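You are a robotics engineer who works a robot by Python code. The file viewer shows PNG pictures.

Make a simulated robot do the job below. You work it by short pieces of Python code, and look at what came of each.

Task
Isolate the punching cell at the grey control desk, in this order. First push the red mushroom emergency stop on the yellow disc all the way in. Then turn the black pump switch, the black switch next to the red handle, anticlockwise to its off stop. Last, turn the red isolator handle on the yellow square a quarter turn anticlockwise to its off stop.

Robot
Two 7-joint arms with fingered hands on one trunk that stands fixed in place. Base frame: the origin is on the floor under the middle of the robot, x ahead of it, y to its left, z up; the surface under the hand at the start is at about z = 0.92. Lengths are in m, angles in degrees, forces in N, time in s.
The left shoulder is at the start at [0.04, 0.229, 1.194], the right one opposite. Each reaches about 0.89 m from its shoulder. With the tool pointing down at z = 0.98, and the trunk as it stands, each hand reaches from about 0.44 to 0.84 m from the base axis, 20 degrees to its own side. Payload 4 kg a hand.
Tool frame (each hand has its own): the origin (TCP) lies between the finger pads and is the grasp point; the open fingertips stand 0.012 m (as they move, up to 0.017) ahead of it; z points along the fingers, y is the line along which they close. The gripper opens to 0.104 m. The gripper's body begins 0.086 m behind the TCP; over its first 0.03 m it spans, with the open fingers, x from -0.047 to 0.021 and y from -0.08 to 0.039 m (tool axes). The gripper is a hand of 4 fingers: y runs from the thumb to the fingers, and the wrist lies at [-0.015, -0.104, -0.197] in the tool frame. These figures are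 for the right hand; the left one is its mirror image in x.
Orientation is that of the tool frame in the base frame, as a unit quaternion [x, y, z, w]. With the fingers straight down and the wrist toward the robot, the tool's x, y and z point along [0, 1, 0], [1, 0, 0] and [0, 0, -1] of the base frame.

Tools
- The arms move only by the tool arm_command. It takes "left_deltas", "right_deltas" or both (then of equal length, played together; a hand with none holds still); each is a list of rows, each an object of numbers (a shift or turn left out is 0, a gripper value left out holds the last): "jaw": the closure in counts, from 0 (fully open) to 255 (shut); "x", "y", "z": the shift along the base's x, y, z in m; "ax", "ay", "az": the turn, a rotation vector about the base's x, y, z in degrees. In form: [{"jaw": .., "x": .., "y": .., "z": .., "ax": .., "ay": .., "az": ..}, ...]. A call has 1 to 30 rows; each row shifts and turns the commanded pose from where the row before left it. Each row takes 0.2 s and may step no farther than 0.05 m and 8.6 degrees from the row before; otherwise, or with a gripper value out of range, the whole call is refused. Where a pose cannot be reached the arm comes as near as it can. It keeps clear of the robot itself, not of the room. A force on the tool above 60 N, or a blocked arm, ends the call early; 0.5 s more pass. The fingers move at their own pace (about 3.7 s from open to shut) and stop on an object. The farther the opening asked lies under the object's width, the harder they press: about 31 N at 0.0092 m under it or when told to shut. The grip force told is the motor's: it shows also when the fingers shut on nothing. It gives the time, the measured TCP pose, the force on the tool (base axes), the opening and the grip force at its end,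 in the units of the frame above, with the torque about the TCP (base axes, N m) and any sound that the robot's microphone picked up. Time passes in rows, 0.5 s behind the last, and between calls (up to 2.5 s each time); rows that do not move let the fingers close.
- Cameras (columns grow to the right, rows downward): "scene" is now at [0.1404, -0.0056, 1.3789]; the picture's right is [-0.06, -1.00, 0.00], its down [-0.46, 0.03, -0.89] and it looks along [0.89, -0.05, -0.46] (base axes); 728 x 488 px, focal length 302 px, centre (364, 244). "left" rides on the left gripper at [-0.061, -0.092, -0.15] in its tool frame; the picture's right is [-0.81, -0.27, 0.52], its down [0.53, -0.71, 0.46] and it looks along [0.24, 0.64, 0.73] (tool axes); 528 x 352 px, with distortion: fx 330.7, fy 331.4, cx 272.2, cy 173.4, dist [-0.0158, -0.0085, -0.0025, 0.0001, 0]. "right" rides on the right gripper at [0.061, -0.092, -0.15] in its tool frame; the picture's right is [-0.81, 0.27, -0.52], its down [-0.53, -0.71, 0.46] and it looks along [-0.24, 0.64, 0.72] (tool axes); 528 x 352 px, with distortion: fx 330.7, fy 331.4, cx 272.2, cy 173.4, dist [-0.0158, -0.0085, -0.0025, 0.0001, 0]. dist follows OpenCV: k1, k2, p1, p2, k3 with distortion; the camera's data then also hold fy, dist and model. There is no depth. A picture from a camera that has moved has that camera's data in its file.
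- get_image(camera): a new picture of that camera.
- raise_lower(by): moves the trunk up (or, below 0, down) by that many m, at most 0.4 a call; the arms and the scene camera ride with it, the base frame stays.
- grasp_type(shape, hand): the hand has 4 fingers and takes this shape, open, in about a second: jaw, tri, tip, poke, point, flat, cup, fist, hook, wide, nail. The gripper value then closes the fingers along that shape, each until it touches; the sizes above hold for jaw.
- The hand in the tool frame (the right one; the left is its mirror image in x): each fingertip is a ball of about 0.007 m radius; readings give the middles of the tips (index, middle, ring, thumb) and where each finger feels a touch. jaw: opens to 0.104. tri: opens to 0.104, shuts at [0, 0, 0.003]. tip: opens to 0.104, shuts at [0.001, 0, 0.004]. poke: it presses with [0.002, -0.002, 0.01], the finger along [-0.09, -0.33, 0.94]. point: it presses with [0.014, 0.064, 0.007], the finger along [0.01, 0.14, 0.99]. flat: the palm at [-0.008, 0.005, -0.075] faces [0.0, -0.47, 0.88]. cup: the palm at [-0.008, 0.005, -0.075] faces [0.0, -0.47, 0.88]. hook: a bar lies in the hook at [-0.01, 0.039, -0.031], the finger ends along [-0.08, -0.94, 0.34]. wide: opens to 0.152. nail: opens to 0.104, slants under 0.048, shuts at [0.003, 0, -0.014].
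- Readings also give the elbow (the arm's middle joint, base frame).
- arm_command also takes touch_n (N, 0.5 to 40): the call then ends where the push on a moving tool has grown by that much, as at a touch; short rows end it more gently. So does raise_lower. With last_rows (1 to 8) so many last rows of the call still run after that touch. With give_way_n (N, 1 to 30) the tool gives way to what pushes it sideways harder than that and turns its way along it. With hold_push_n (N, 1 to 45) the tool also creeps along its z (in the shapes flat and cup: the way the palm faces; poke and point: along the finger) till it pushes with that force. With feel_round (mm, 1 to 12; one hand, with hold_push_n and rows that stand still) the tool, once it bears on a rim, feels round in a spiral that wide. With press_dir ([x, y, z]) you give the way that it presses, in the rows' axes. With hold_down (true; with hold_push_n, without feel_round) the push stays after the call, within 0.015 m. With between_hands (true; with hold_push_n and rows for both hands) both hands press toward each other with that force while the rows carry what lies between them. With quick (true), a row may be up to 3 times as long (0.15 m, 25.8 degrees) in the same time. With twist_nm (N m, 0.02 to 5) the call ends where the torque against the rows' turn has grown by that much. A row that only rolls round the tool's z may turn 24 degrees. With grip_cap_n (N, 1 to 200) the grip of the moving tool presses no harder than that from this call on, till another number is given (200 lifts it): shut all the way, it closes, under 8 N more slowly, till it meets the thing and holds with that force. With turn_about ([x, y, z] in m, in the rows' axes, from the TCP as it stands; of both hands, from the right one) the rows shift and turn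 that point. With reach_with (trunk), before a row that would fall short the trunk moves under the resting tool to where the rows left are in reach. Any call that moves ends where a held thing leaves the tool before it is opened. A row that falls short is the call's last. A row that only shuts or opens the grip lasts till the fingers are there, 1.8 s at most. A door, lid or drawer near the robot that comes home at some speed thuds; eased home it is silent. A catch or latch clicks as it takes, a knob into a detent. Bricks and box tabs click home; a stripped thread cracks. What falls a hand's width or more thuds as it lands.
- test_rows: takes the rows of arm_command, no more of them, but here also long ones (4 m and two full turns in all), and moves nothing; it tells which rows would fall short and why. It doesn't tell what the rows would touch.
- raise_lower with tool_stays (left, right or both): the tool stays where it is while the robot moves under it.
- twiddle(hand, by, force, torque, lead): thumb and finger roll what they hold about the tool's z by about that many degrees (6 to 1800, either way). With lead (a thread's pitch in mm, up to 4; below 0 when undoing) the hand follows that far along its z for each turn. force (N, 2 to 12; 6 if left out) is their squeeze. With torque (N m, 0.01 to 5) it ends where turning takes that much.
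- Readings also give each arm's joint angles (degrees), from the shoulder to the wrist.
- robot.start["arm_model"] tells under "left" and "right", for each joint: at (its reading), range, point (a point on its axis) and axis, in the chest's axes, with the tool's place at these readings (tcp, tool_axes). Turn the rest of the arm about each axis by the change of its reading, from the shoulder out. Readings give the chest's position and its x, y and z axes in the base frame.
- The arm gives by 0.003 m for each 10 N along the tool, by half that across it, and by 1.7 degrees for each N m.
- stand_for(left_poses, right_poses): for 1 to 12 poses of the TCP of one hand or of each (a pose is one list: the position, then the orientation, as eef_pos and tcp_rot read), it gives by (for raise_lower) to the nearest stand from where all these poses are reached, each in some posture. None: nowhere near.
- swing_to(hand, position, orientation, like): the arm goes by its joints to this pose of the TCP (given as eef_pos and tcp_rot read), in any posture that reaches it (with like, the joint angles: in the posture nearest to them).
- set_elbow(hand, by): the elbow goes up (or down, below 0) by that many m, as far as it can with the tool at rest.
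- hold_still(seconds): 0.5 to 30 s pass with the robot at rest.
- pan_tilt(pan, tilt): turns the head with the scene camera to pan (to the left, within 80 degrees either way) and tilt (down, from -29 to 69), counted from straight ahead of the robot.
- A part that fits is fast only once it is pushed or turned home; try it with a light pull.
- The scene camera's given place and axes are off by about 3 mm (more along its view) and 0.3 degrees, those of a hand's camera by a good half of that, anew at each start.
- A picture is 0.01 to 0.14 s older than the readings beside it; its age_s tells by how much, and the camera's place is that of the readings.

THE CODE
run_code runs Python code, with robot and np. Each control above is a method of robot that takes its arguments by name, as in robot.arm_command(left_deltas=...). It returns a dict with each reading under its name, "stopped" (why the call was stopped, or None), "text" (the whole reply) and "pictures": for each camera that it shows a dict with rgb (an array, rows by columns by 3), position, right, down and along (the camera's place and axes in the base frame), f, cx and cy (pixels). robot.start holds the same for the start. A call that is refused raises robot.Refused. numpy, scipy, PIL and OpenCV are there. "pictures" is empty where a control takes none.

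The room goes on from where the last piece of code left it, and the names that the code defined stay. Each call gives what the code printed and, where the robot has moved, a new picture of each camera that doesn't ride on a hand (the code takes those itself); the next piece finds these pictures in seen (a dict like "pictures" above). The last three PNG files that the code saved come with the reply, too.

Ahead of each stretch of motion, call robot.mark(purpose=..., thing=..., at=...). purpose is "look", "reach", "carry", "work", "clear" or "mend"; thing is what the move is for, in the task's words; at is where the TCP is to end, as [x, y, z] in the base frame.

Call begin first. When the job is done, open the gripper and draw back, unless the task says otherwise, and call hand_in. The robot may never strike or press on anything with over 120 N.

Request:
begin()

```text
The code runs in /workdir/runs/start0.
t: 0.0
left_eef_pos: [0.5795, 0.2525, 1.2047]
left_tcp_rot: [0.707, 0.707, 0.001, -0.001]
left_force: [0.1, 0.7, -0.9]
left_torque: [-0.01, -0.04, 0.01]
left_grip_width: 0.1037
left_grasp_force: 0.0
left_shape: jaw
left_fingertips: [[-0.0061, 0.0585, 0.0029], [0.0113, 0.0582, 0.0041], [0.0283, 0.0606, -0.0004], [-0.0006, -0.0595, 0.0024]]
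left_joint angles: [87.1, 44.3, -47.5, 100.6, 63.8, -105.2, 42.0]
left_elbow: [0.3038, 0.4538, 1.2047]
right_eef_pos: [0.5971, -0.1912, 1.2527]
right_tcp_rot: [0.707, 0.707, 0.0, 0.0]
right_force: [-0.2, -0.4, 0.4]
right_torque: [-0.01, 0.02, -0.04]
right_grip_width: 0.1037
right_grasp_force: 0.1
right_shape: jaw
right_fingertips: [[0.0068, 0.0581, 0.0032], [-0.0107, 0.0589, 0.0041], [-0.0277, 0.0591, 0.0004], [-0.0001, -0.0589, 0.0022]]
right_joint angles: [132.9, 39.1, -107.1, 90.8, -86.1, 76.2, -129.4]
right_elbow: [0.2582, -0.4235, 1.3804]
trunk travel left (down, up): [-0.4, 0.107]
chest position: [0.0151, -0.0006, 1.1943]
chest axes: [[0.9999, 0.0, -0.0137], [0.0, 1.0, 0.0], [0.0137, 0.0, 0.9999]]
head pan, tilt: [-3.5, 26.5]
at 0 s; pictures: scene
```

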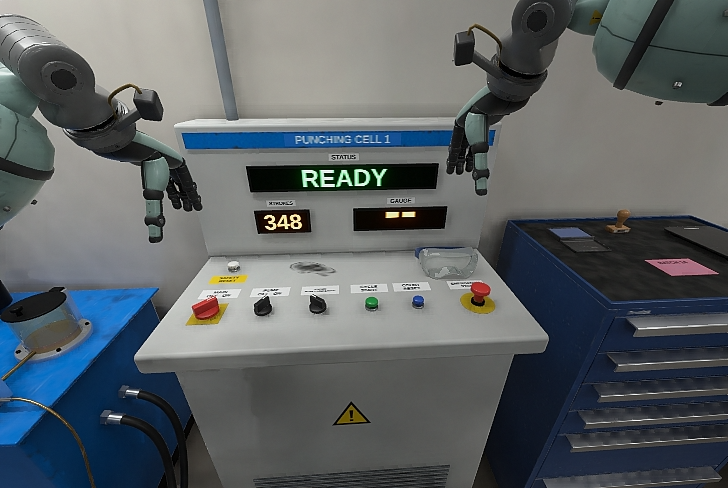

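```python
from PIL import Image
import json
print({k:v for k,v in robot.start.items() if k not in('pictures','text')})
P={}
for c in ['scene','left','right']:
    r=robot.get_image(camera=c)
    p=r['pictures'][c]; P[c]=p
    print(c,{k:v for k,v in p.items() if k!='rgb'})
    Image.fromarray(p['rgb']).save(f'{c}0.png')
im=Image.fromarray(P['scene']['rgb']).crop((160,230,540,370)).resize((1520,560),Image.LANCZOS); im.save('crop.png')
```

```text
{'stopped': None, 't': 0.0, 'left_eef_pos': [0.5795, 0.2525, 1.2047], 'left_tcp_rot': [0.707, 0.707, 0.001, -0.001], 'left_force': [0.1, 0.7, -0.9], 'left_torque': [-0.01, -0.04, 0.01], 'left_grip_width': 0.1037, 'left_grasp_force': 0.0, 'left_shape': 'jaw', 'left_fingertips': [[-0.0061, 0.0585, 0.0029], [0.0113, 0.0582, 0.0041], [0.0283, 0.0606, -0.0004], [-0.0006, -0.0595, 0.0024]], 'left_joint angles': [87.1, 44.3, -47.5, 100.6, 63.8, -105.2, 42.0], 'left_elbow': [0.3038, 0.4538, 1.2047], 'right_eef_pos': [0.5971, -0.1912, 1.2527], 'right_tcp_rot': [0.707, 0.707, 0.0, 0.0], 'right_force': [-0.2, -0.4, 0.4], 'right_torque': [-0.01, 0.02, -0.04], 'right_grip_width': 0.1037, 'right_grasp_force': 0.1, 'right_shape': 'jaw', 'right_fingertips': [[0.0068, 0.0581, 0.0032], [-0.0107, 0.0589, 0.0041], [-0.0277, 0.0591, 0.0004], [-0.0001, -0.0589, 0.0022]], 'right_joint angles': [132.9, 39.1, -107.1, 90.8, -86.1, 76.2, -129.4], 'right_elbow': [0.2582, -0.4235, 1.3804], 'trunk travel left (down, up)': [-0.4, 0.107], 'chest position': [0.0151, -0.0006, 1.1943], 'chest axes': [[0.9999, 0.0, -0.0137], [0.0, 1.0, 0.0], [0.0137, 0.0, 0.9999]], 'head pan, tilt': [-3.5, 26.5], 'arm_model': {'left': {'at': [87.12, 44.34, -47.48, 100.63, 63.76, -105.21, 41.97], 'range': [[-66.0, 170.0], [-23.0, 147.0], [-147.0, 147.0], [2.0, 144.0], [-164.0, 164.0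], [-115.0, 115.0], [-172.0, 172.0]], 'point': [[0.0237, 0.1579, 0.0007], [0.0237, 0.2289, 0.0007], [0.0975, 0.3011, -0.002], [0.2863, 0.4536, 0.0117], [0.3509, 0.4062, 0.0802], [0.4364, 0.2674, 0.2197], [0.4706, 0.2676, 0.1767]], 'axis': [[0.0, -1.0, 0.0], [0.0365, 0.0, 0.9993], [-0.7148, -0.6989, 0.0261], [0.4451, -0.4834, -0.7538], [-0.3982, 0.647, -0.6502], [-0.5225, -0.7426, -0.419], [-0.623, -0.0029, 0.7822]], 'slides': [False, False, False, False, False, False, False], 'tcp': [0.5461, 0.2531, 0.0253], 'tool_axes': [[-0.0009, 1.0, 0.0031], [0.9996, 0.0008, 0.0268], [0.0268, 0.0031, -0.9996]]}, 'right': {'at': [132.94, 39.08, -107.11, 90.8, -86.13, 76.16, -129.37], 'range': [[-66.0, 170.0], [-23.0, 147.0], [-147.0, 147.0], [2.0, 144.0], [-164.0, 164.0], [-115.0, 115.0], [-172.0, 172.0]], 'point': [[0.0237, -0.1579, 0.0007], [0.0237, -0.2289, 0.0007], [0.0816, -0.2941, 0.0561], [0.2364, -0.4235, 0.1917], [0.3174, -0.3666, 0.228], [0.4528, -0.2056, 0.2701], [0.4871, -0.2056, 0.2271]], 'axis': [[0.0, -1.0, 0.0], [0.6912, 0.0, -0.7227], [0.561, -0.6304, 0.5365], [-0.5265, 0.2284, 0.8189], [0.6309, 0.7506, 0.1963], [-0.6041, 0.634, -0.4828], [0.6236, -0.0011, -0.7817]], 'slides': [False, False, False, False, False, False, False], 'tcp': [0.5626, -0.1908, 0.0758], 'tool_axes': [[0.0005, 1.0, -0.001], [0.9996, -0.0004, 0.0276], [0.0276, -0.0011, -0.9996]]}}}
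scene {'position': array([ 0.1404, -0.0056,  1.3789]), 'right': array([-6.110e-02, -9.981e-01,  8.000e-04]), 'down': array([-0.4582,  0.0273, -0.8884]), 'along': array([ 0.8867, -0.0547, -0.4591]), 'f': 302.1, 'cx': 364.0, 'cy': 244.0, 'age_s': 0.022}
left {'position': array([0.4876, 0.1917, 1.3519]), 'right': array([-0.2744, -0.809 , -0.52  ]), 'down': array([-0.7142,  0.5335, -0.4531]), 'along': array([ 0.644 ,  0.247 , -0.7241]), 'f': 330.7, 'cx': 272.2, 'cy': 173.4, 'fy': 331.4, 'dist': array([-0.0158, -0.0085, -0.0025,  0.0001,  0.    ]), 'model': 'radial', 'age_s': 0.023}
right {'position': array([ 0.5043, -0.1284,  1.4033]), 'right': array([ 0.2729, -0.8107,  0.5181]), 'down': array([-0.7137, -0.5316, -0.4561]), 'along': array([ 0.6451, -0.2453, -0.7237]), 'f': 330.7, 'cx': 272.2, 'cy': 173.4, 'fy': 331.4, 'dist': array([-0.0158, -0.0085, -0.0025,  0.0001,  0.    ]), 'model': 'radial', 'age_s': 0.038}
at 0 s; pictures: left0.png, right0.png, crop.png
```

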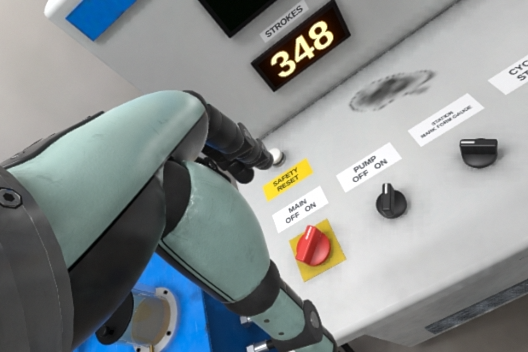

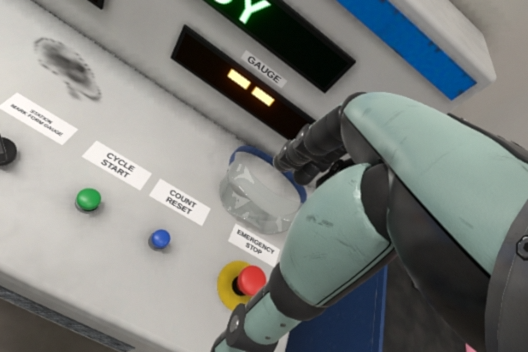

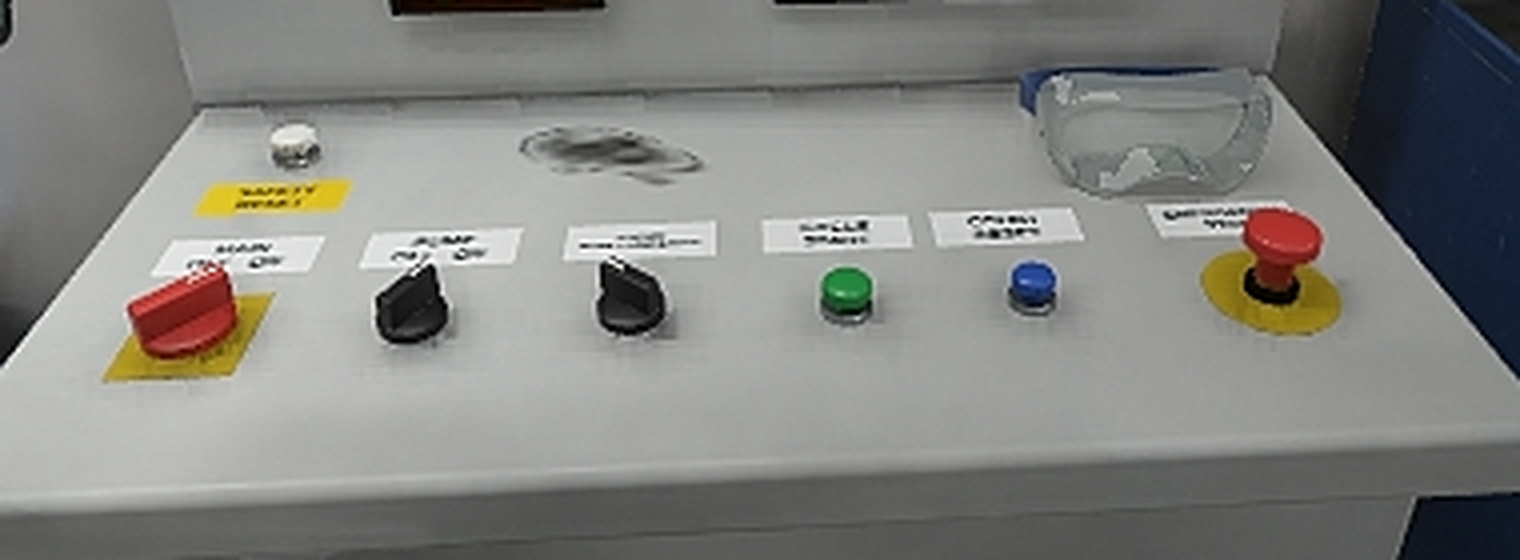

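```python
import cv2
from PIL import ImageDraw
from scipy.spatial.transform import Rotation as Rot
def zoom(p,box,s,name,grid=10):
    im=Image.fromarray(p['rgb']).crop(box).resize(((box[2]-box[0])*s,(box[3]-box[1])*s),Image.BICUBIC)
    d=ImageDraw.Draw(im)
    for x in range((box[0]//grid+1)*grid,box[2],grid):
        X=(x-box[0]+.5)*s; d.line([X,0,X,8],fill=(0,255,255)); d.text((X+2,8),str(x),fill=(0,120,255))
    for y in range((box[1]//grid+1)*grid,box[3],grid):
        Y=(y-box[1]+.5)*s; d.line([0,Y,8,Y],fill=(0,255,255)); d.text((10,Y-5),str(y),fill=(0,120,255))
    if name: im.save(name)
    return im
def Kd(p):
    return np.array([[p['f'],0,p['cx']],[0,p.get('fy',p['f']),p['cy']],[0,0,1]]),np.array(p.get('dist',np.zeros(5)),float)
def ray(p,u,v):
    K,d=Kd(p)
    x,y=cv2.undistortPoints(np.array([[[u,v]]],float),K,d)[0,0]
    r=x*np.array(p['right'])+y*np.array(p['down'])+np.array(p['along'])
    return np.array(p['position']),r/np.linalg.norm(r)
def proj(p,X):
    K,d=Kd(p); X=np.atleast_2d(X)
    R=np.array([p['right'],p['down'],p['along']]); c=(X-p['position'])@R.T
    return cv2.projectPoints(c,np.zeros(3),np.zeros(3),K,d)[0][:,0]
def tri(*obs):
    A=np.zeros((3,3));b=np.zeros(3)
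    for p,u,v in obs:
        o,r=ray(p,u,v);M=np.eye(3)-np.outer(r,r);A+=M;b+=M@o
    X=np.linalg.solve(A,b)
    return X,[np.round(proj(p,X)[0]-[u,v],1) for p,u,v in obs]
def onz(p,u,v,z):
    o,r=ray(p,u,v);return o+r*(z-o[2])/r[2]
zoom(P['left'],(255,130,425,290),7,'a.png')
zoom(P['scene'],(175,255,345,335),9,'b.png')
zoom(P['right'],(130,160,310,320),7,'c.png')
```

```text
at 0 s; pictures: a.png, b.png, c.png
```

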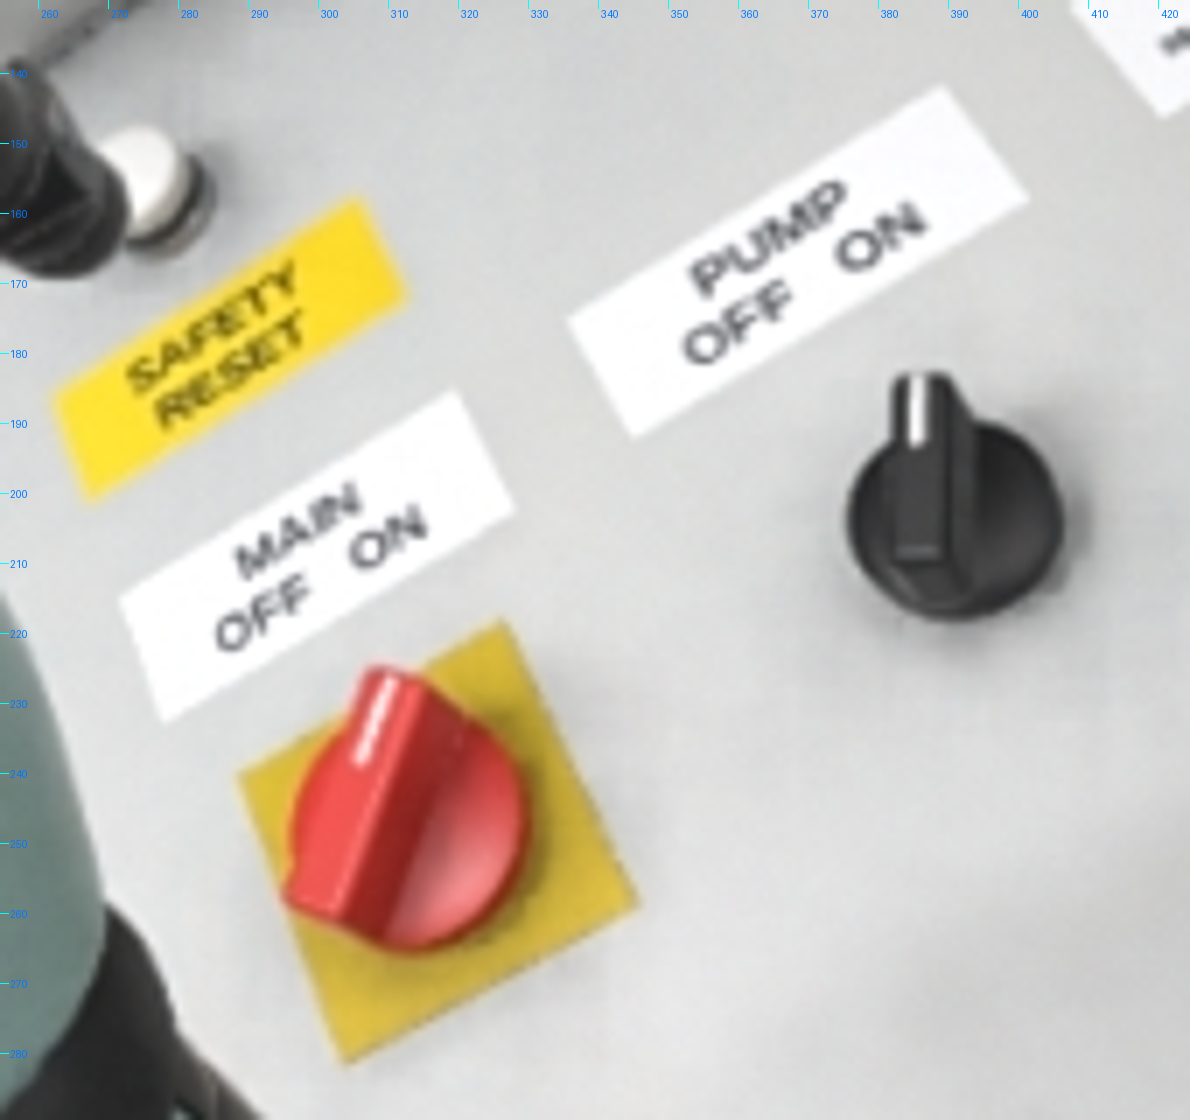

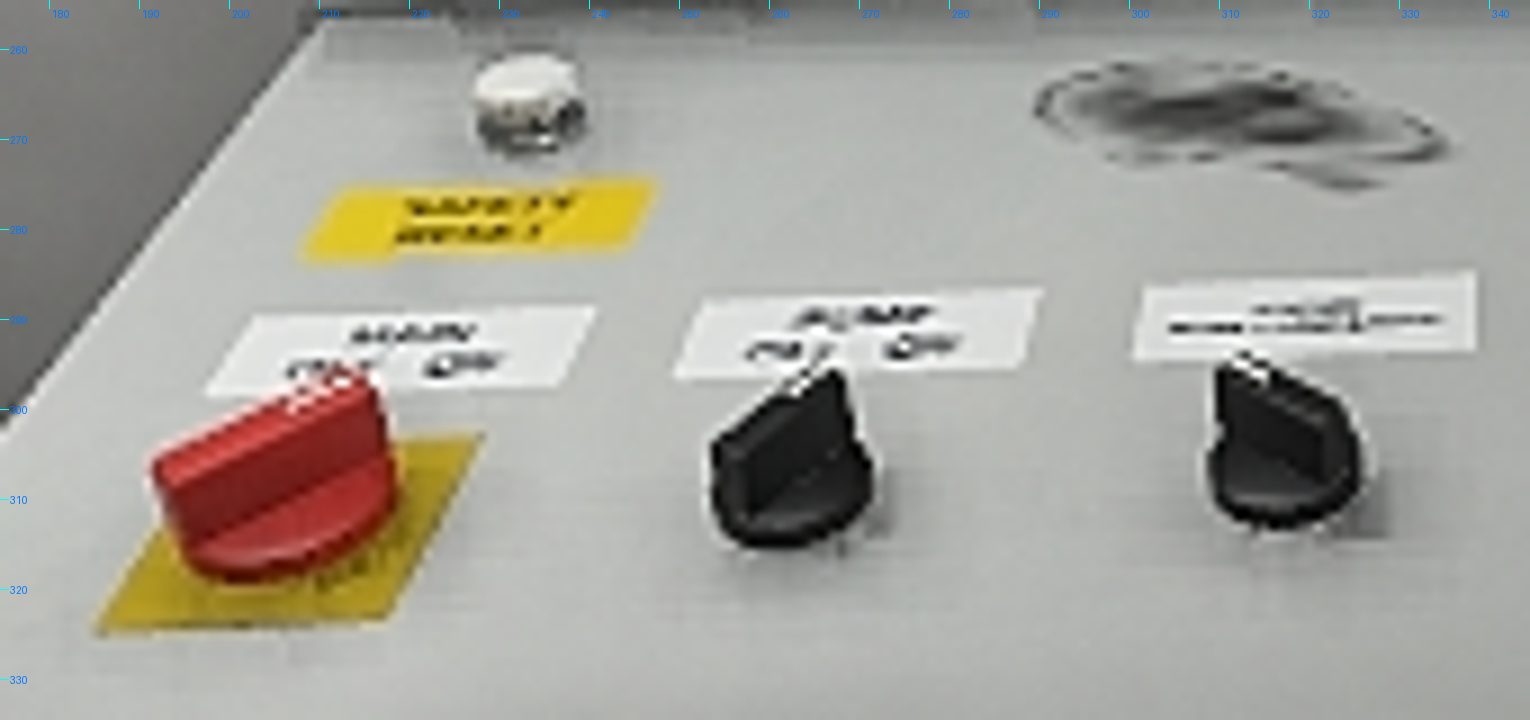

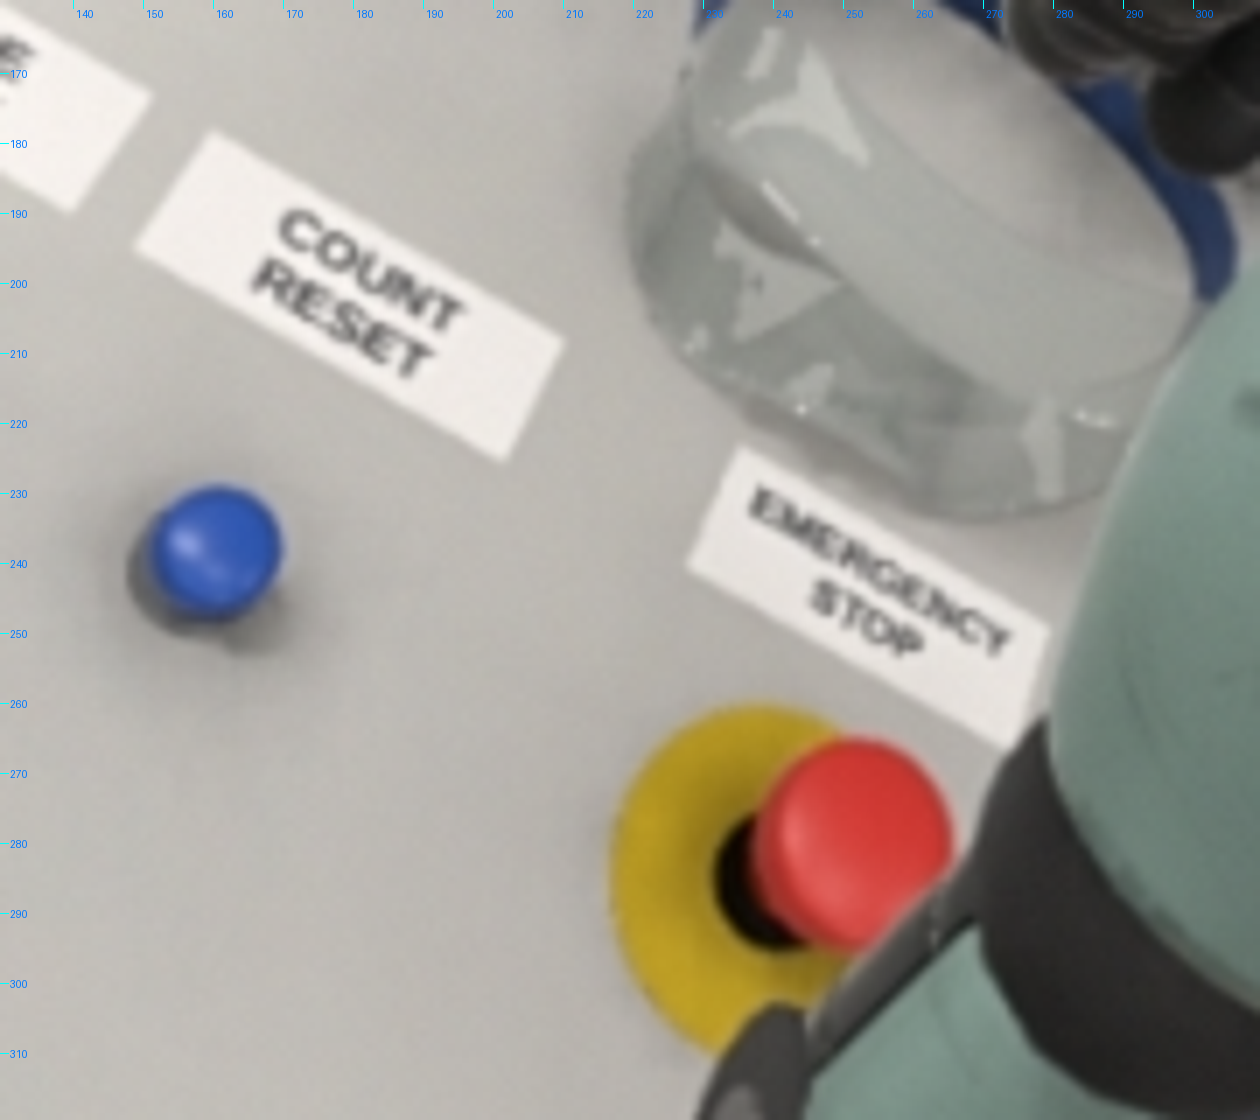

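```python
S,L,Rr=P['scene'],P['left'],P['right']
def a(x,y): return (L,255+x/7-.5,130+y/7-.5)
def b(x,y): return (S,175+x/9-.5,255+y/9-.5)
def c(x,y): return (Rr,130+x/7-.5,160+y/7-.5)
pairs={'ysq1':(a(236,775),None),'ysq2':(a(504,617),b(487,432)),'ysq3':(a(641,905),b(388,622)),'ysq4':(a(344,1066),b(92,634)),
'main1':(a(117,598),b(248,315)),'main2':(a(455,387),b(598,305)),'main3':(a(517,510),b(558,386)),'main4':(a(164,725),b(203,396)),
'pump1':(a(566,319),b(703,298)),'pump2':(a(944,84),b(1045,287)),'pump3':(a(1030,199),b(1022,366)),'pump4':(a(635,440),b(672,380)),
'saf1':(a(50,398),b(338,187)),'saf2':(a(358,194),b(659,177)),'saf3':(a(410,296),b(632,249)),'saf4':(a(89,505),b(297,262)),
'pumptip':(a(918,373),b(830,364)),'pumptail':(a(917,552),b(722,446)),'redtip':(a(392,670),b(357,372)),'redtail':(a(310,903),b(163,470))}
for k,(o1,o2) in pairs.items():
    if o2: X,e=tri(o1,o2);print(k,X.round(4),e)
zoom(S,(345,240,515,325),9,'b.png')
zoom(Rr,(0,80,170,240),7,'c.png')
zoom(L,(390,40,528,190),7,'a.png')
```

```text
ysq2 [0.7363 0.2825 0.9226] [array([ 0.3, -0.5]), array([-0.3,  0.2])]
ysq3 [0.6673 0.2835 0.9195] [array([ 0.1, -0.2]), array([-0.1,  0.1])]
ysq4 [0.6672 0.3533 0.9196] [array([ 0.1, -0.1]), array([-0.,  0.])]
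main1 [0.7921 0.3654 0.9243] [array([-0.1,  0.1]), array([ 0.1, -0. ])]
main2 [0.7944 0.2705 0.9217] [array([ 0.1, -0.2]), array([-0.1,  0.1])]
main3 [0.7583 0.2706 0.9207] [array([ 0.1, -0.1]), array([-0.1,  0.1])]
main4 [0.7568 0.3645 0.9226] [array([ 0.3, -0.4]), array([-0.3,  0.1])]
pump1 [0.7928 0.2405 0.9238] [array([ 0.2, -0.4]), array([-0.2,  0.1])]
pump2 [0.7945 0.1452 0.9217] [array([ 0.3, -0.8]), array([-0.4,  0.3])]
pump3 [0.7588 0.1458 0.9209] [array([ 0.2, -0.6]), array([-0.3,  0.2])]
pump4 [0.7581 0.2403 0.9212] [array([ 0.2, -0.4]), array([-0.2,  0.2])]
saf1 [0.8544 0.364  0.9262] [array([ 0. , -0.1]), array([-0.,  0.])]
saf2 [0.8569 0.2702 0.9244] [array([ 0.1, -0.3]), array([-0.1,  0.1])]
saf3 [0.8258 0.2706 0.9191] [array([ 0.2, -0.4]), array([-0.2,  0.2])]
saf4 [0.8235 0.3656 0.9204] [array([ 0.1, -0.2]), array([-0.1,  0.1])]
pumptip [0.7181 0.1842 0.954 ] [array([ 0.3, -0.6]), array([-0.3,  0.2])]
pumptail [0.6856 0.2024 0.9548] [array([ 0. , -0.1]), array([-0.,  0.])]
redtip [0.7185 0.3011 0.957 ] [array([-0.,  0.]), array([ 0.1, -0. ])]
redtail [0.6848 0.3353 0.9546] [array([ 0. , -0.1]), array([-0.,  0.])]
at 0 s; pictures: b.png, c.png, a.png
```

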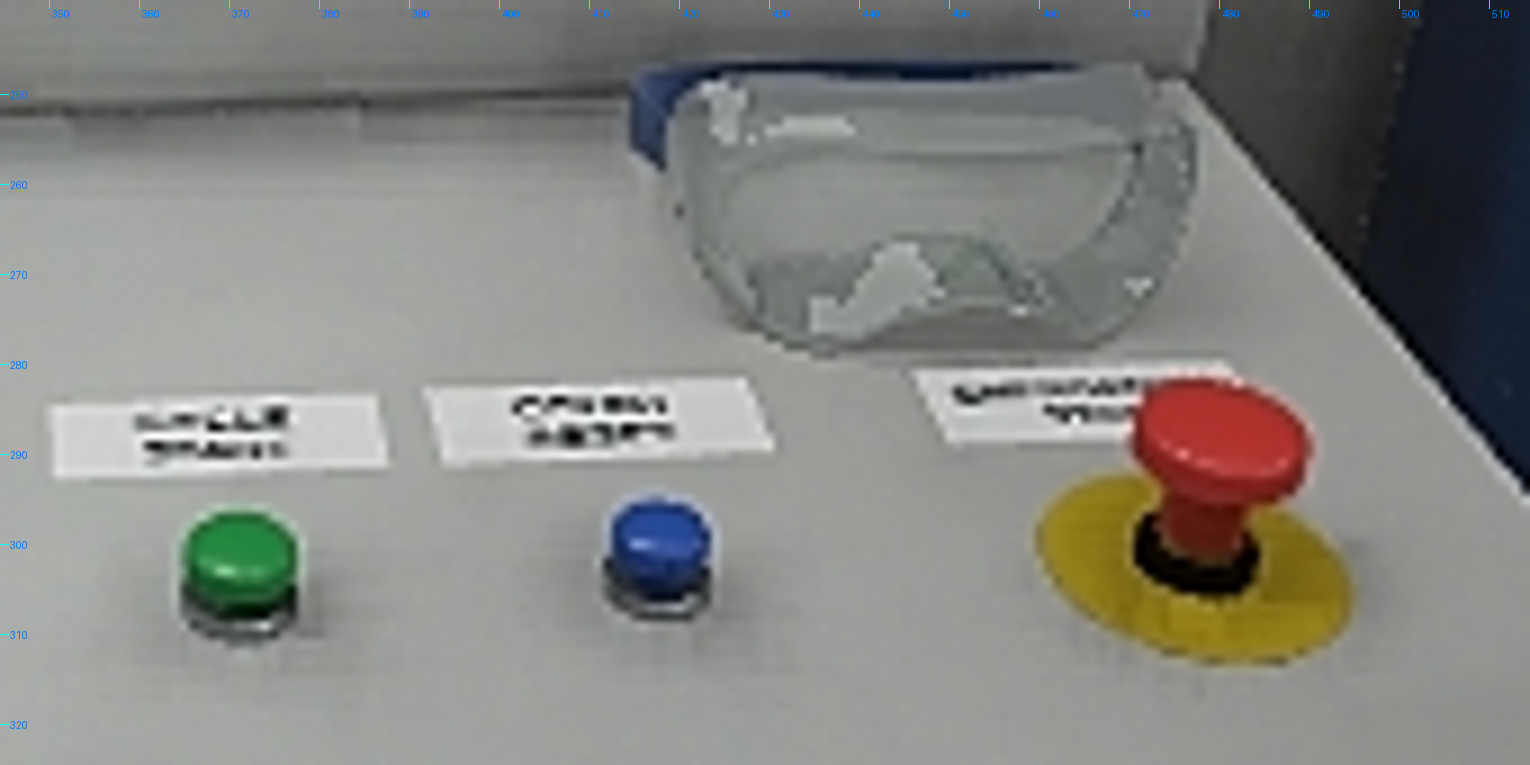

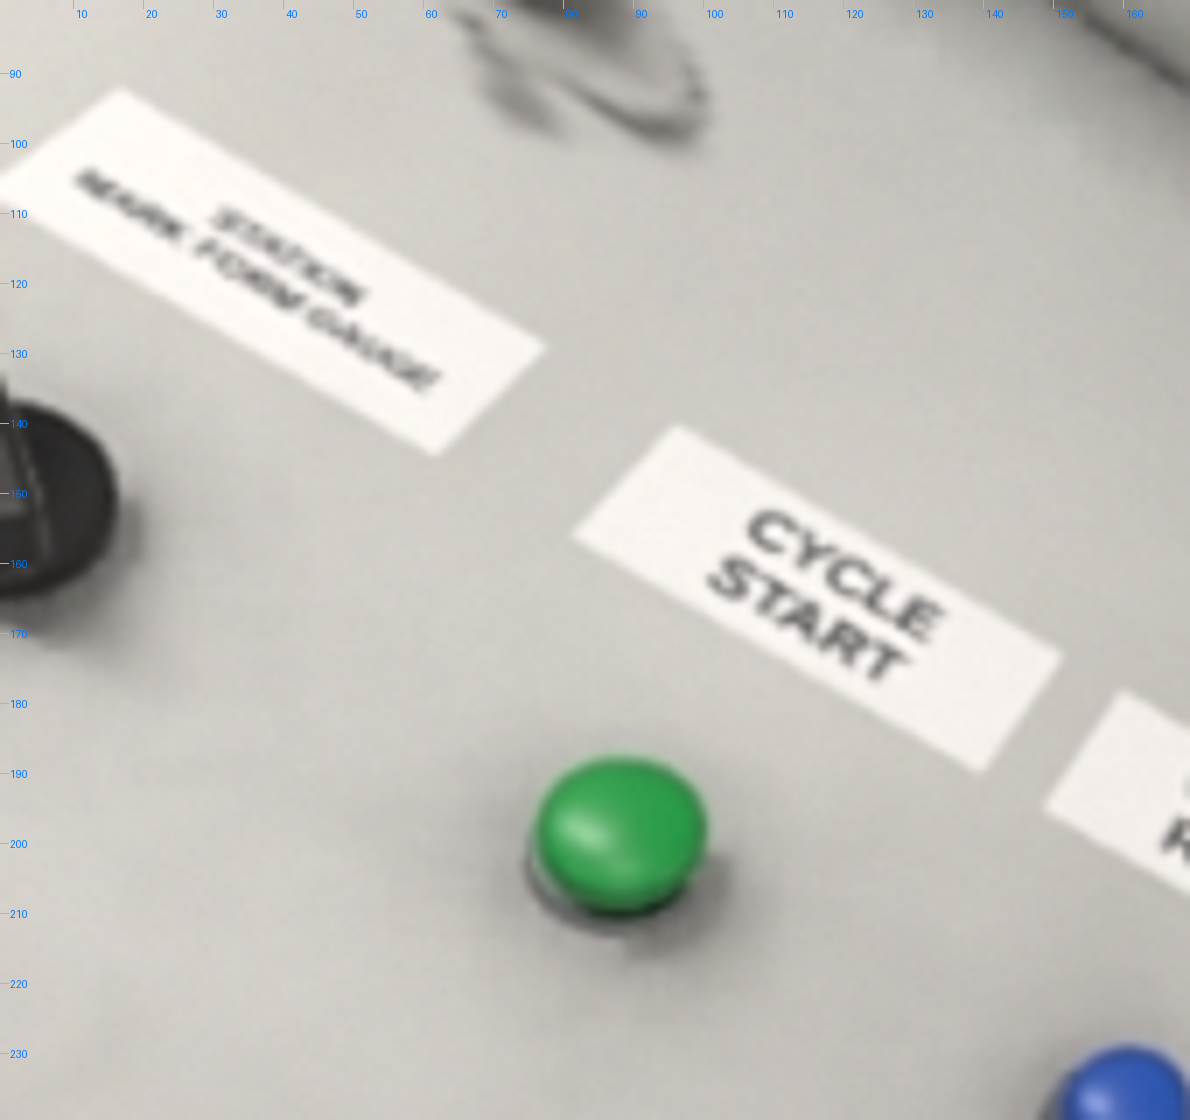

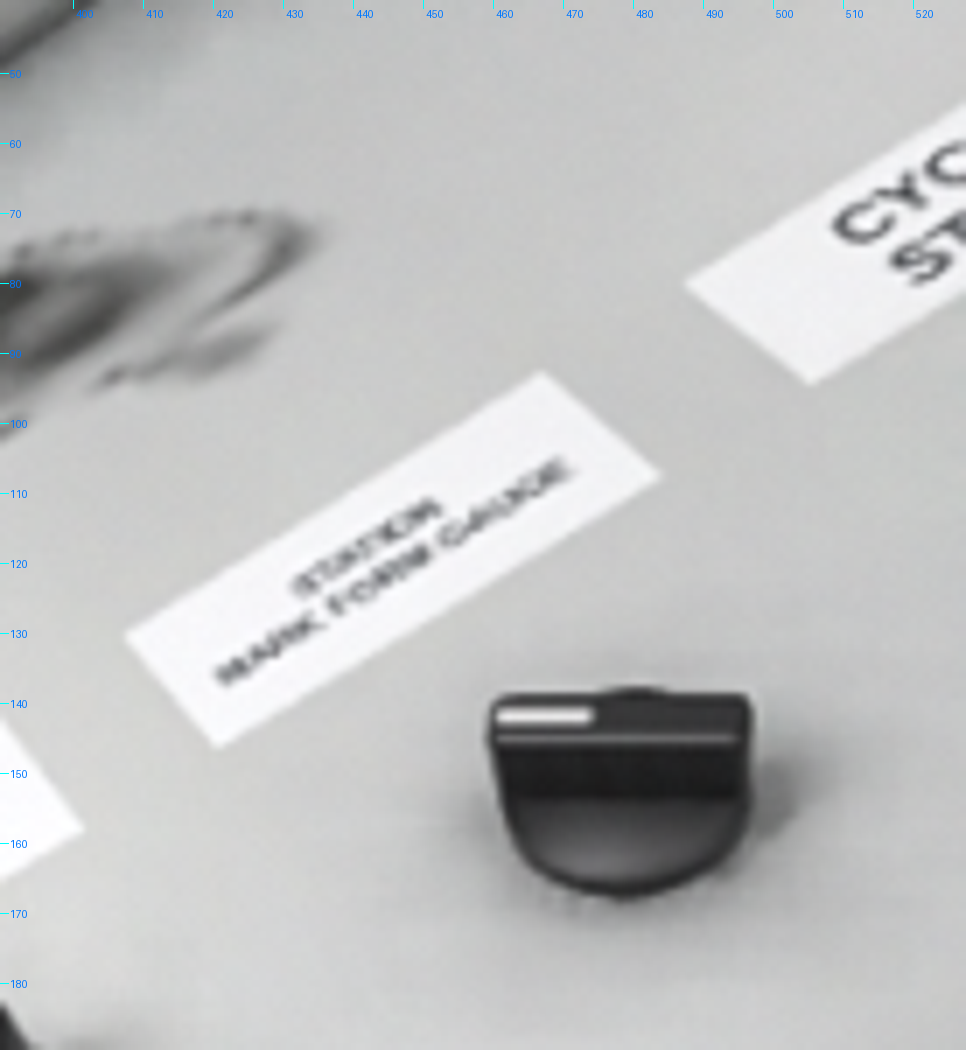

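```python
def b2(x,y): return (S,345+x/9-.5,240+y/9-.5)
def c2(x,y): return (Rr,0+x/7-.5,80+y/7-.5)
def a2(x,y): return (L,390+x/7-.5,40+y/7-.5)
for k,o in {'estop':(c(857,842),b2(1221,428)),'es1':(c(742,443),b2(911,369)),'es4':(c(684,565),b2(948,447)),
 'cr1':(c(212,129),b2(422,387)),'cr2':(c(567,341),b2(745,376)),'cr3':(c(504,464),b2(776,450)),'cr4':(c(132,247),b2(443,466)),
 'st2':(c2(549,346),a2(543,370)),'st3':(c2(437,457),a2(663,476)),'st1':(c2(120,87),a2(123,635)),'cy1':(c2(677,423),a2(683,284)),'cy4':(c2(570,535),a2(811,387)),
 'cy1s':(c2(677,423),b2(48,405)),'cy4s':(c2(570,535),b2(53,479))}.items():
    X,e=tri(*o);print(k,X.round(4),e)
def topview(p,cx,cy,z,half=0.05,n=600):
    g=np.linspace(half,-half,n)
    X,Y=np.meshgrid(cx+g,cy+g,indexing='ij')
    uv=proj(p,np.stack([X.ravel(),Y.ravel(),np.full(X.size,z)],1)).reshape(n,n,2).astype(np.float32)
    im=Image.fromarray(cv2.remap(p['rgb'],uv[...,0],uv[...,1],cv2.INTER_CUBIC))
    d=ImageDraw.Draw(im)
    for k in np.arange(-half,half+1e-6,0.01):
        t=(half-k)/(2*half)*(n-1)
        for k2 in np.arange(-half,half+1e-6,0.01):
            t2=(half-k2)/(2*half)*(n-1)
            s=6 if abs(k)+abs(k2)<1e-6 else 2
            d.line([t-s,t2,t+s,t2],fill=(0,255,255));d.line([t,t2-s,t,t2+s],fill=(0,255,255))
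    return im
def hcat(ims,name):
    W=sum(i.width for i in ims);o=Image.new('RGB',(W,max(i.height for i in ims)));x=0
    for i in ims:o.paste(i,(x,0));x+=i.width
    o.save(name)
hcat([topview(L,.702,.318,.955),topview(L,.702,.193,.954)],'a.png')
hcat([topview(L,.702,.318,.921),topview(L,.702,.193,.935)],'b.png')
hcat([topview(Rr,.702,-.318,.921),topview(S,.702,-.318,.921)],'c.png')
```

```text
estop [ 0.6937 -0.3051  0.973 ] [array([0.9, 0.8]), array([-0.8,  0. ])]
es1 [ 0.7878 -0.2601  0.9292] [array([0.3, 0.4]), array([-0.3, -0. ])]
es4 [ 0.7535 -0.26    0.9262] [array([0.5, 0.6]), array([-0.5, -0. ])]
cr1 [ 0.7878 -0.1166  0.9288] [array([0.2, 0.3]), array([-0.2, -0. ])]
cr2 [ 0.7874 -0.2109  0.929 ] [array([0.3, 0.4]), array([-0.3, -0. ])]
cr3 [ 0.7519 -0.2108  0.9284] [array([0.3, 0.4]), array([-0.3, -0. ])]
cr4 [ 0.7536 -0.1171  0.9261] [array([0.5, 0.6]), array([-0.4, -0.1])]
st2 [0.7917 0.0229 0.9239] [array([ 0.2, -0.3]), array([0.3, 0.3])]
st3 [0.756  0.0229 0.9233] [array([ 0.2, -0.3]), array([0.4, 0.3])]
st1 [0.791  0.1172 0.9249] [array([ 0.1, -0.3]), array([0.2, 0.2])]
cy1 [ 0.7917 -0.0068  0.9235] [array([ 0.1, -0.2]), array([0.2, 0.2])]
cy4 [ 0.7557 -0.0064  0.9235] [array([ 0.1, -0.3]), array([0.3, 0.3])]
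cy1s [ 0.7892 -0.0083  0.9263] [array([0.3, 0.5]), array([-0.2, -0.1])]
cy4s [ 0.7526 -0.0086  0.9273] [array([0.5, 0.7]), array([-0.4, -0.2])]
at 0 s; pictures: a.png, b.png, c.png
```

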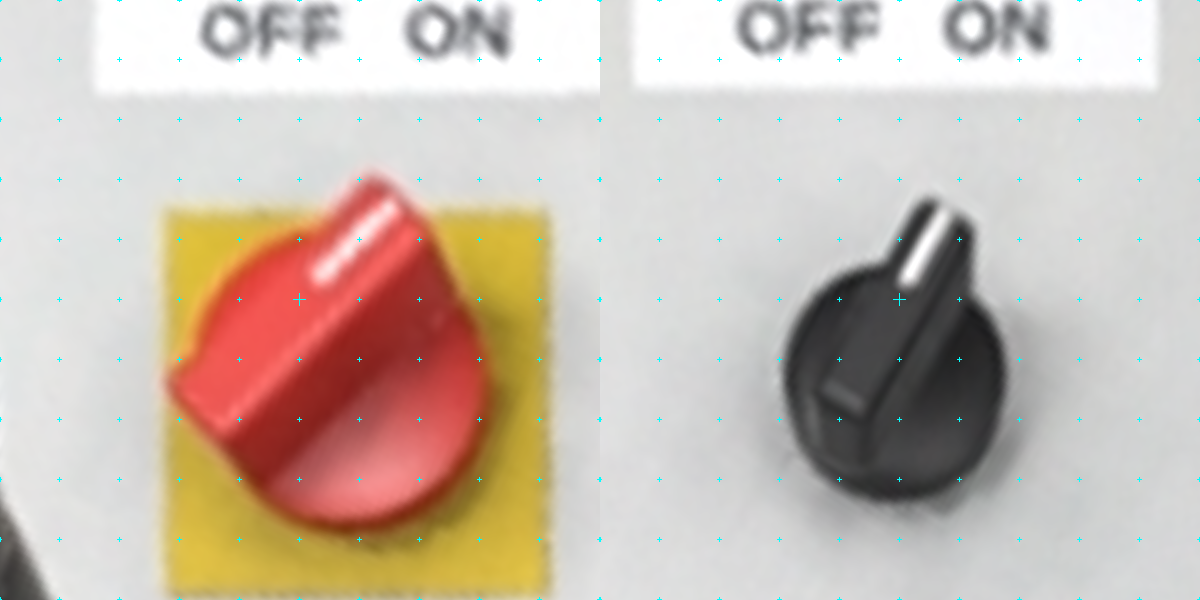

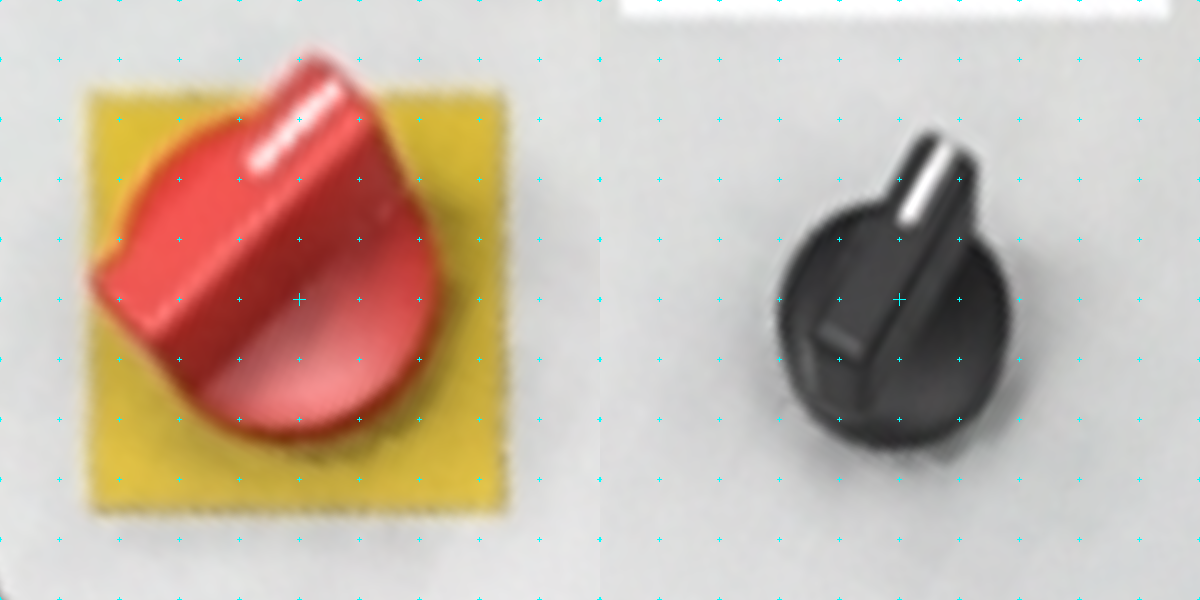

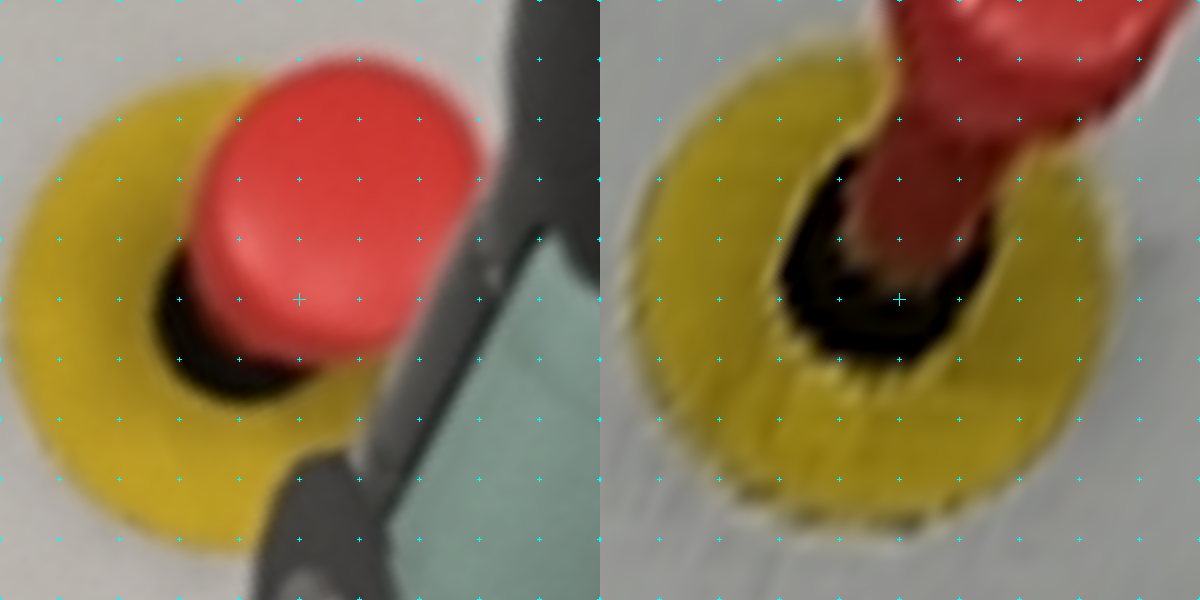

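```python
R0=Rot.from_matrix(np.array([[0,1,0],[1,0,0],[0,0,-1]]).T)
st=dict(robot.start)
def upd(r,show=True,hand=None):
    for k,v in r.items():
        if k not in('pictures',): st[k]=v
    if show:
        print('\n'.join(l for l in r['text'].split('\n') if not (hand and l.startswith('left' if hand=='right' else 'right'))))
    return r
def pose(h): return np.array(st[h+'_eef_pos']),Rot.from_quat(st[h+'_tcp_rot'])
def row(dp=(0,0,0),rv=(0,0,0),jaw=None):
    d=dict(x=float(dp[0]),y=float(dp[1]),z=float(dp[2]),ax=float(rv[0]),ay=float(rv[1]),az=float(rv[2]))
    if jaw is not None:d['jaw']=float(jaw)
    return d
def seg(p0,r0,p1,r1): return row(np.array(p1)-p0,(r1*r0.inv()).as_rotvec(degrees=True))
def yaw(a): return Rot.from_euler('z',a,degrees=True)*R0
pl,rl=pose('left')
for y0,y1 in[(60,45),(-120,-135)]:
    rows=[seg(pl,rl,[.701,.193,1.0],yaw(y0)),row((0,0,-.05)),row(rv=(0,0,65)),row((0,0,.05)),row((0,.125,0),(0,0,y1-y0-65)),row((0,0,-.05)),row(rv=(0,0,95)),row((0,0,.1))]
    print(y0,robot.test_rows(left_deltas=rows)['text'])
pr,rr=pose('right')
f=R0.apply([-0.09,-0.33,0.94]);f/=np.linalg.norm(f)
ax=np.cross(f,[0,0,-1]);Rp=Rot.from_rotvec(ax/np.linalg.norm(ax)*np.arcsin(np.linalg.norm(ax)))*R0
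print(Rp.as_matrix().round(2))
print(robot.test_rows(right_deltas=[seg(pr,rr,[.70,-.308,1.01],Rp),row((0,0,-.05))])['text'])
```

```text
60 left hand would fall short: row 3, 4, 5, 7, 8 (row 3: the arm is stretched; short by 0.002 m and 32.0 degrees; no clear posture reaches the last pose from here; with reach_with the robot looks for a place from which the rows are in reach)
left fingertips at the last pose, as now bent (base frame): [[0.658, 0.361, 1.046], [0.646, 0.348, 1.045], [0.635, 0.336, 1.049], [0.744, 0.281, 1.047]]
-120 left hand would fall short: row 1, 2, 3, 5, 6, 7 (row 1: the arm is stretched; short by 0.051 m and 25.0 degrees; another posture of the arm reaches the last pose; with reach_with the robot looks for a place from which the rows are in reach)
left fingertips at the last pose, as now bent (base frame): [[0.739, 0.277, 1.046], [0.751, 0.289, 1.045], [0.763, 0.302, 1.049], [0.653, 0.357, 1.047]]
[[-0.02  0.94  0.33]
 [ 1.   -0.02  0.09]
 [ 0.09  0.33 -0.94]]
every row is in reach
right fingertips at the last pose, as now bent (base frame): [[0.754, -0.302, 0.978], [0.755, -0.319, 0.976], [0.754, -0.337, 0.978], [0.643, -0.307, 0.94]]
at 0 s; pictures: scene
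```

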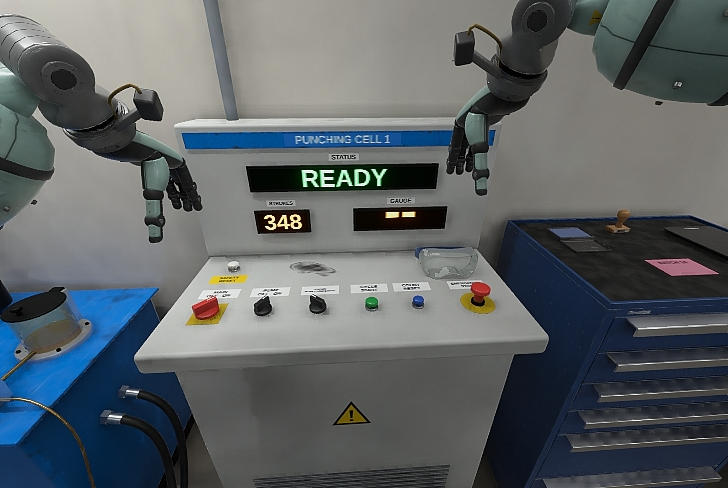

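```python
def path_rows(h,p1,r1,via=None,jaw=None,vmax=0.04,wmax=7.0,nmin=3):
    p0,r0=pose(h);p1=np.array(p1,float)
    c=(p0+p1)/2 if via is None else np.array(via,float)
    rv=(r1*r0.inv()).as_rotvec(degrees=True)
    for n in range(nmin,31):
        t=np.linspace(0,1,n+1);s=0.5*t+0.5*(3*t**2-2*t**3)
        pts=((1-s)**2)[:,None]*p0+(2*s*(1-s))[:,None]*c+(s**2)[:,None]*p1
        dp=np.diff(pts,axis=0);ds=np.diff(s)
        if np.linalg.norm(dp,axis=1).max()<=vmax and ds.max()*np.linalg.norm(rv)<=wmax:break
    return [row(dp[i],rv*ds[i],jaw) for i in range(n)]
def pic(c):
    p=robot.get_image(camera=c)['pictures'][c];return p
ES=np.array([0.699,-0.308,0.968])
tipR=np.array([0.002,-0.002,0.01])
tgt=ES+[0,0,0.03]-Rp.apply(tipR)
robot.mark(purpose='reach',thing='red mushroom emergency stop',at=tgt.tolist())
upd(robot.grasp_type(shape='poke',hand='right'),False)
rows=path_rows('right',tgt,Rp,via=[tgt[0]-.01,tgt[1]+.01,1.15])
print(len(rows),robot.test_rows(right_deltas=rows)['text'])
upd(robot.arm_command(right_deltas=rows),hand='right')
R1=pic('right');zoom(R1,(0,0,528,352),2,'a.png',50)
```

```text
10 every row is in reach
right fingertips at the last pose, as now bent (base frame): [[0.702, -0.309, 1.007], [0.678, -0.323, 1.048], [0.672, -0.34, 1.054], [0.683, -0.303, 1.045]]
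t: 4.8
right_eef_pos: [0.6947, -0.3124, 1.0114]
right_tcp_rot: [0.696, 0.697, 0.149, 0.086]
right_force: [0.0, -0.2, 0.8]
right_torque: [-0.03, -0.04, -0.03]
right_grip_width: 0.0001
right_grasp_force: 0.1
right_shape: poke
right_fingertips: [[0.0017, -0.0005, 0.0034], [-0.009, -0.004, -0.0458], [-0.0247, -0.0066, -0.0555], [0.0059, -0.0024, -0.0407]]
right_joint angles: [103.5, 56.8, -113.0, 95.1, -133.0, 35.8, -111.9]
right_elbow: [0.248, -0.5017, 1.2344]
right joints allow a turn about the tool's z of: [140.0, -10.0]
trunk travel left (down, up): [-0.4, 0.107]
chest position: [0.0151, -0.0005, 1.1942]
chest axes: [[0.9999, 0.0, -0.0137], [0.0, 1.0, -0.0001], [0.0137, 0.0001, 0.9999]]
head pan, tilt: [-3.5, 26.5]
at 5 s; pictures: scene, a.png
```

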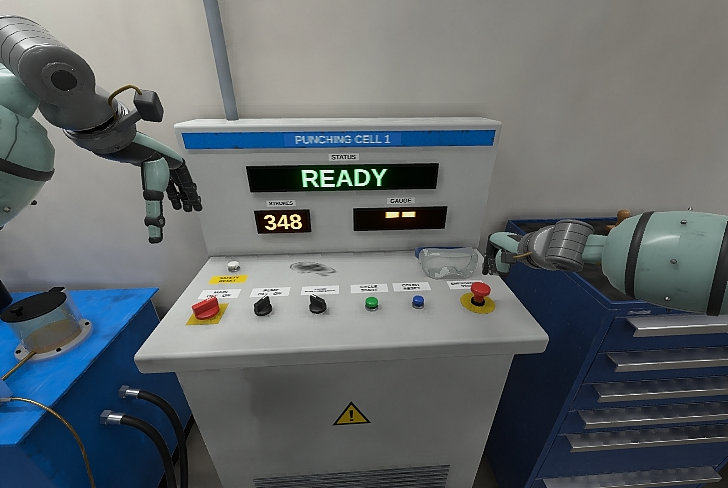

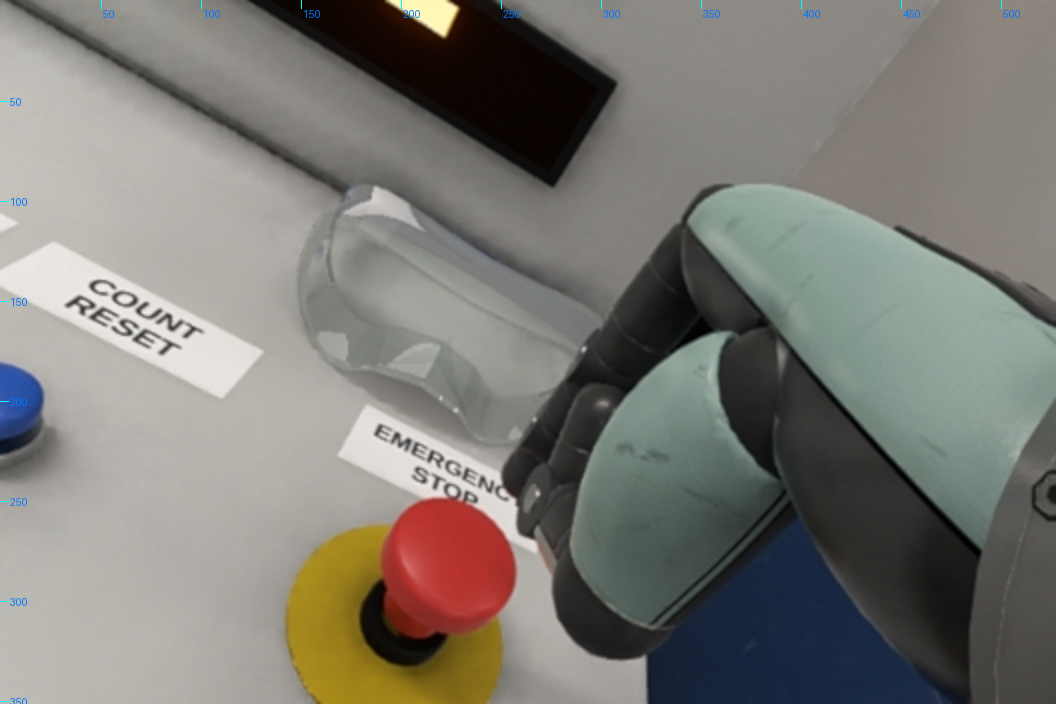

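```python
def z2(p,x,y): return (p,x/2-.5,y/2-.5)
print(tri(c(857,842),b2(1221,428),z2(R1,451,558)))
print(tri(c(857,842),z2(R1,451,558)))
print(tri(c(742,443),z2(R1,366,404)),tri(c(684,565),z2(R1,337,455)),tri(c(567,341),z2(R1,264,351)),tri(c(504,464),z2(R1,222,399)),sep='\n')
hcat([topview(R1,.70,-.308,.922),topview(R1,.70,-.308,.966)],'a.png')
p,r=pose('right');print(p+r.apply(st['right_fingertips'][0]))
```

```text
(array([ 0.69406498, -0.30659037,  0.9704719 ]), [array([1. , 1.5]), array([-0.4,  0.8]), array([-0. , -4.7])])
(array([ 0.70126731, -0.31026752,  0.95762365]), [array([0.5, 0. ]), array([-1.2,  0.1])])
(array([ 0.79594911, -0.26305943,  0.91594849]), [array([0., 0.]), array([-0.1,  0. ])])
(array([ 0.76022496, -0.26247402,  0.91485192]), [array([ 0.4, -0.1]), array([-0.9,  0.2])])
(array([ 0.79519664, -0.21246834,  0.91668037]), [array([0.1, 0. ]), array([-0.2,  0. ])])
(array([ 0.75889469, -0.21235974,  0.9160067 ]), [array([ 0.1, -0. ]), array([-0.4,  0.1])])
[ 0.69531307 -0.31040081  1.00818637]
at 5 s; pictures: a.png
```

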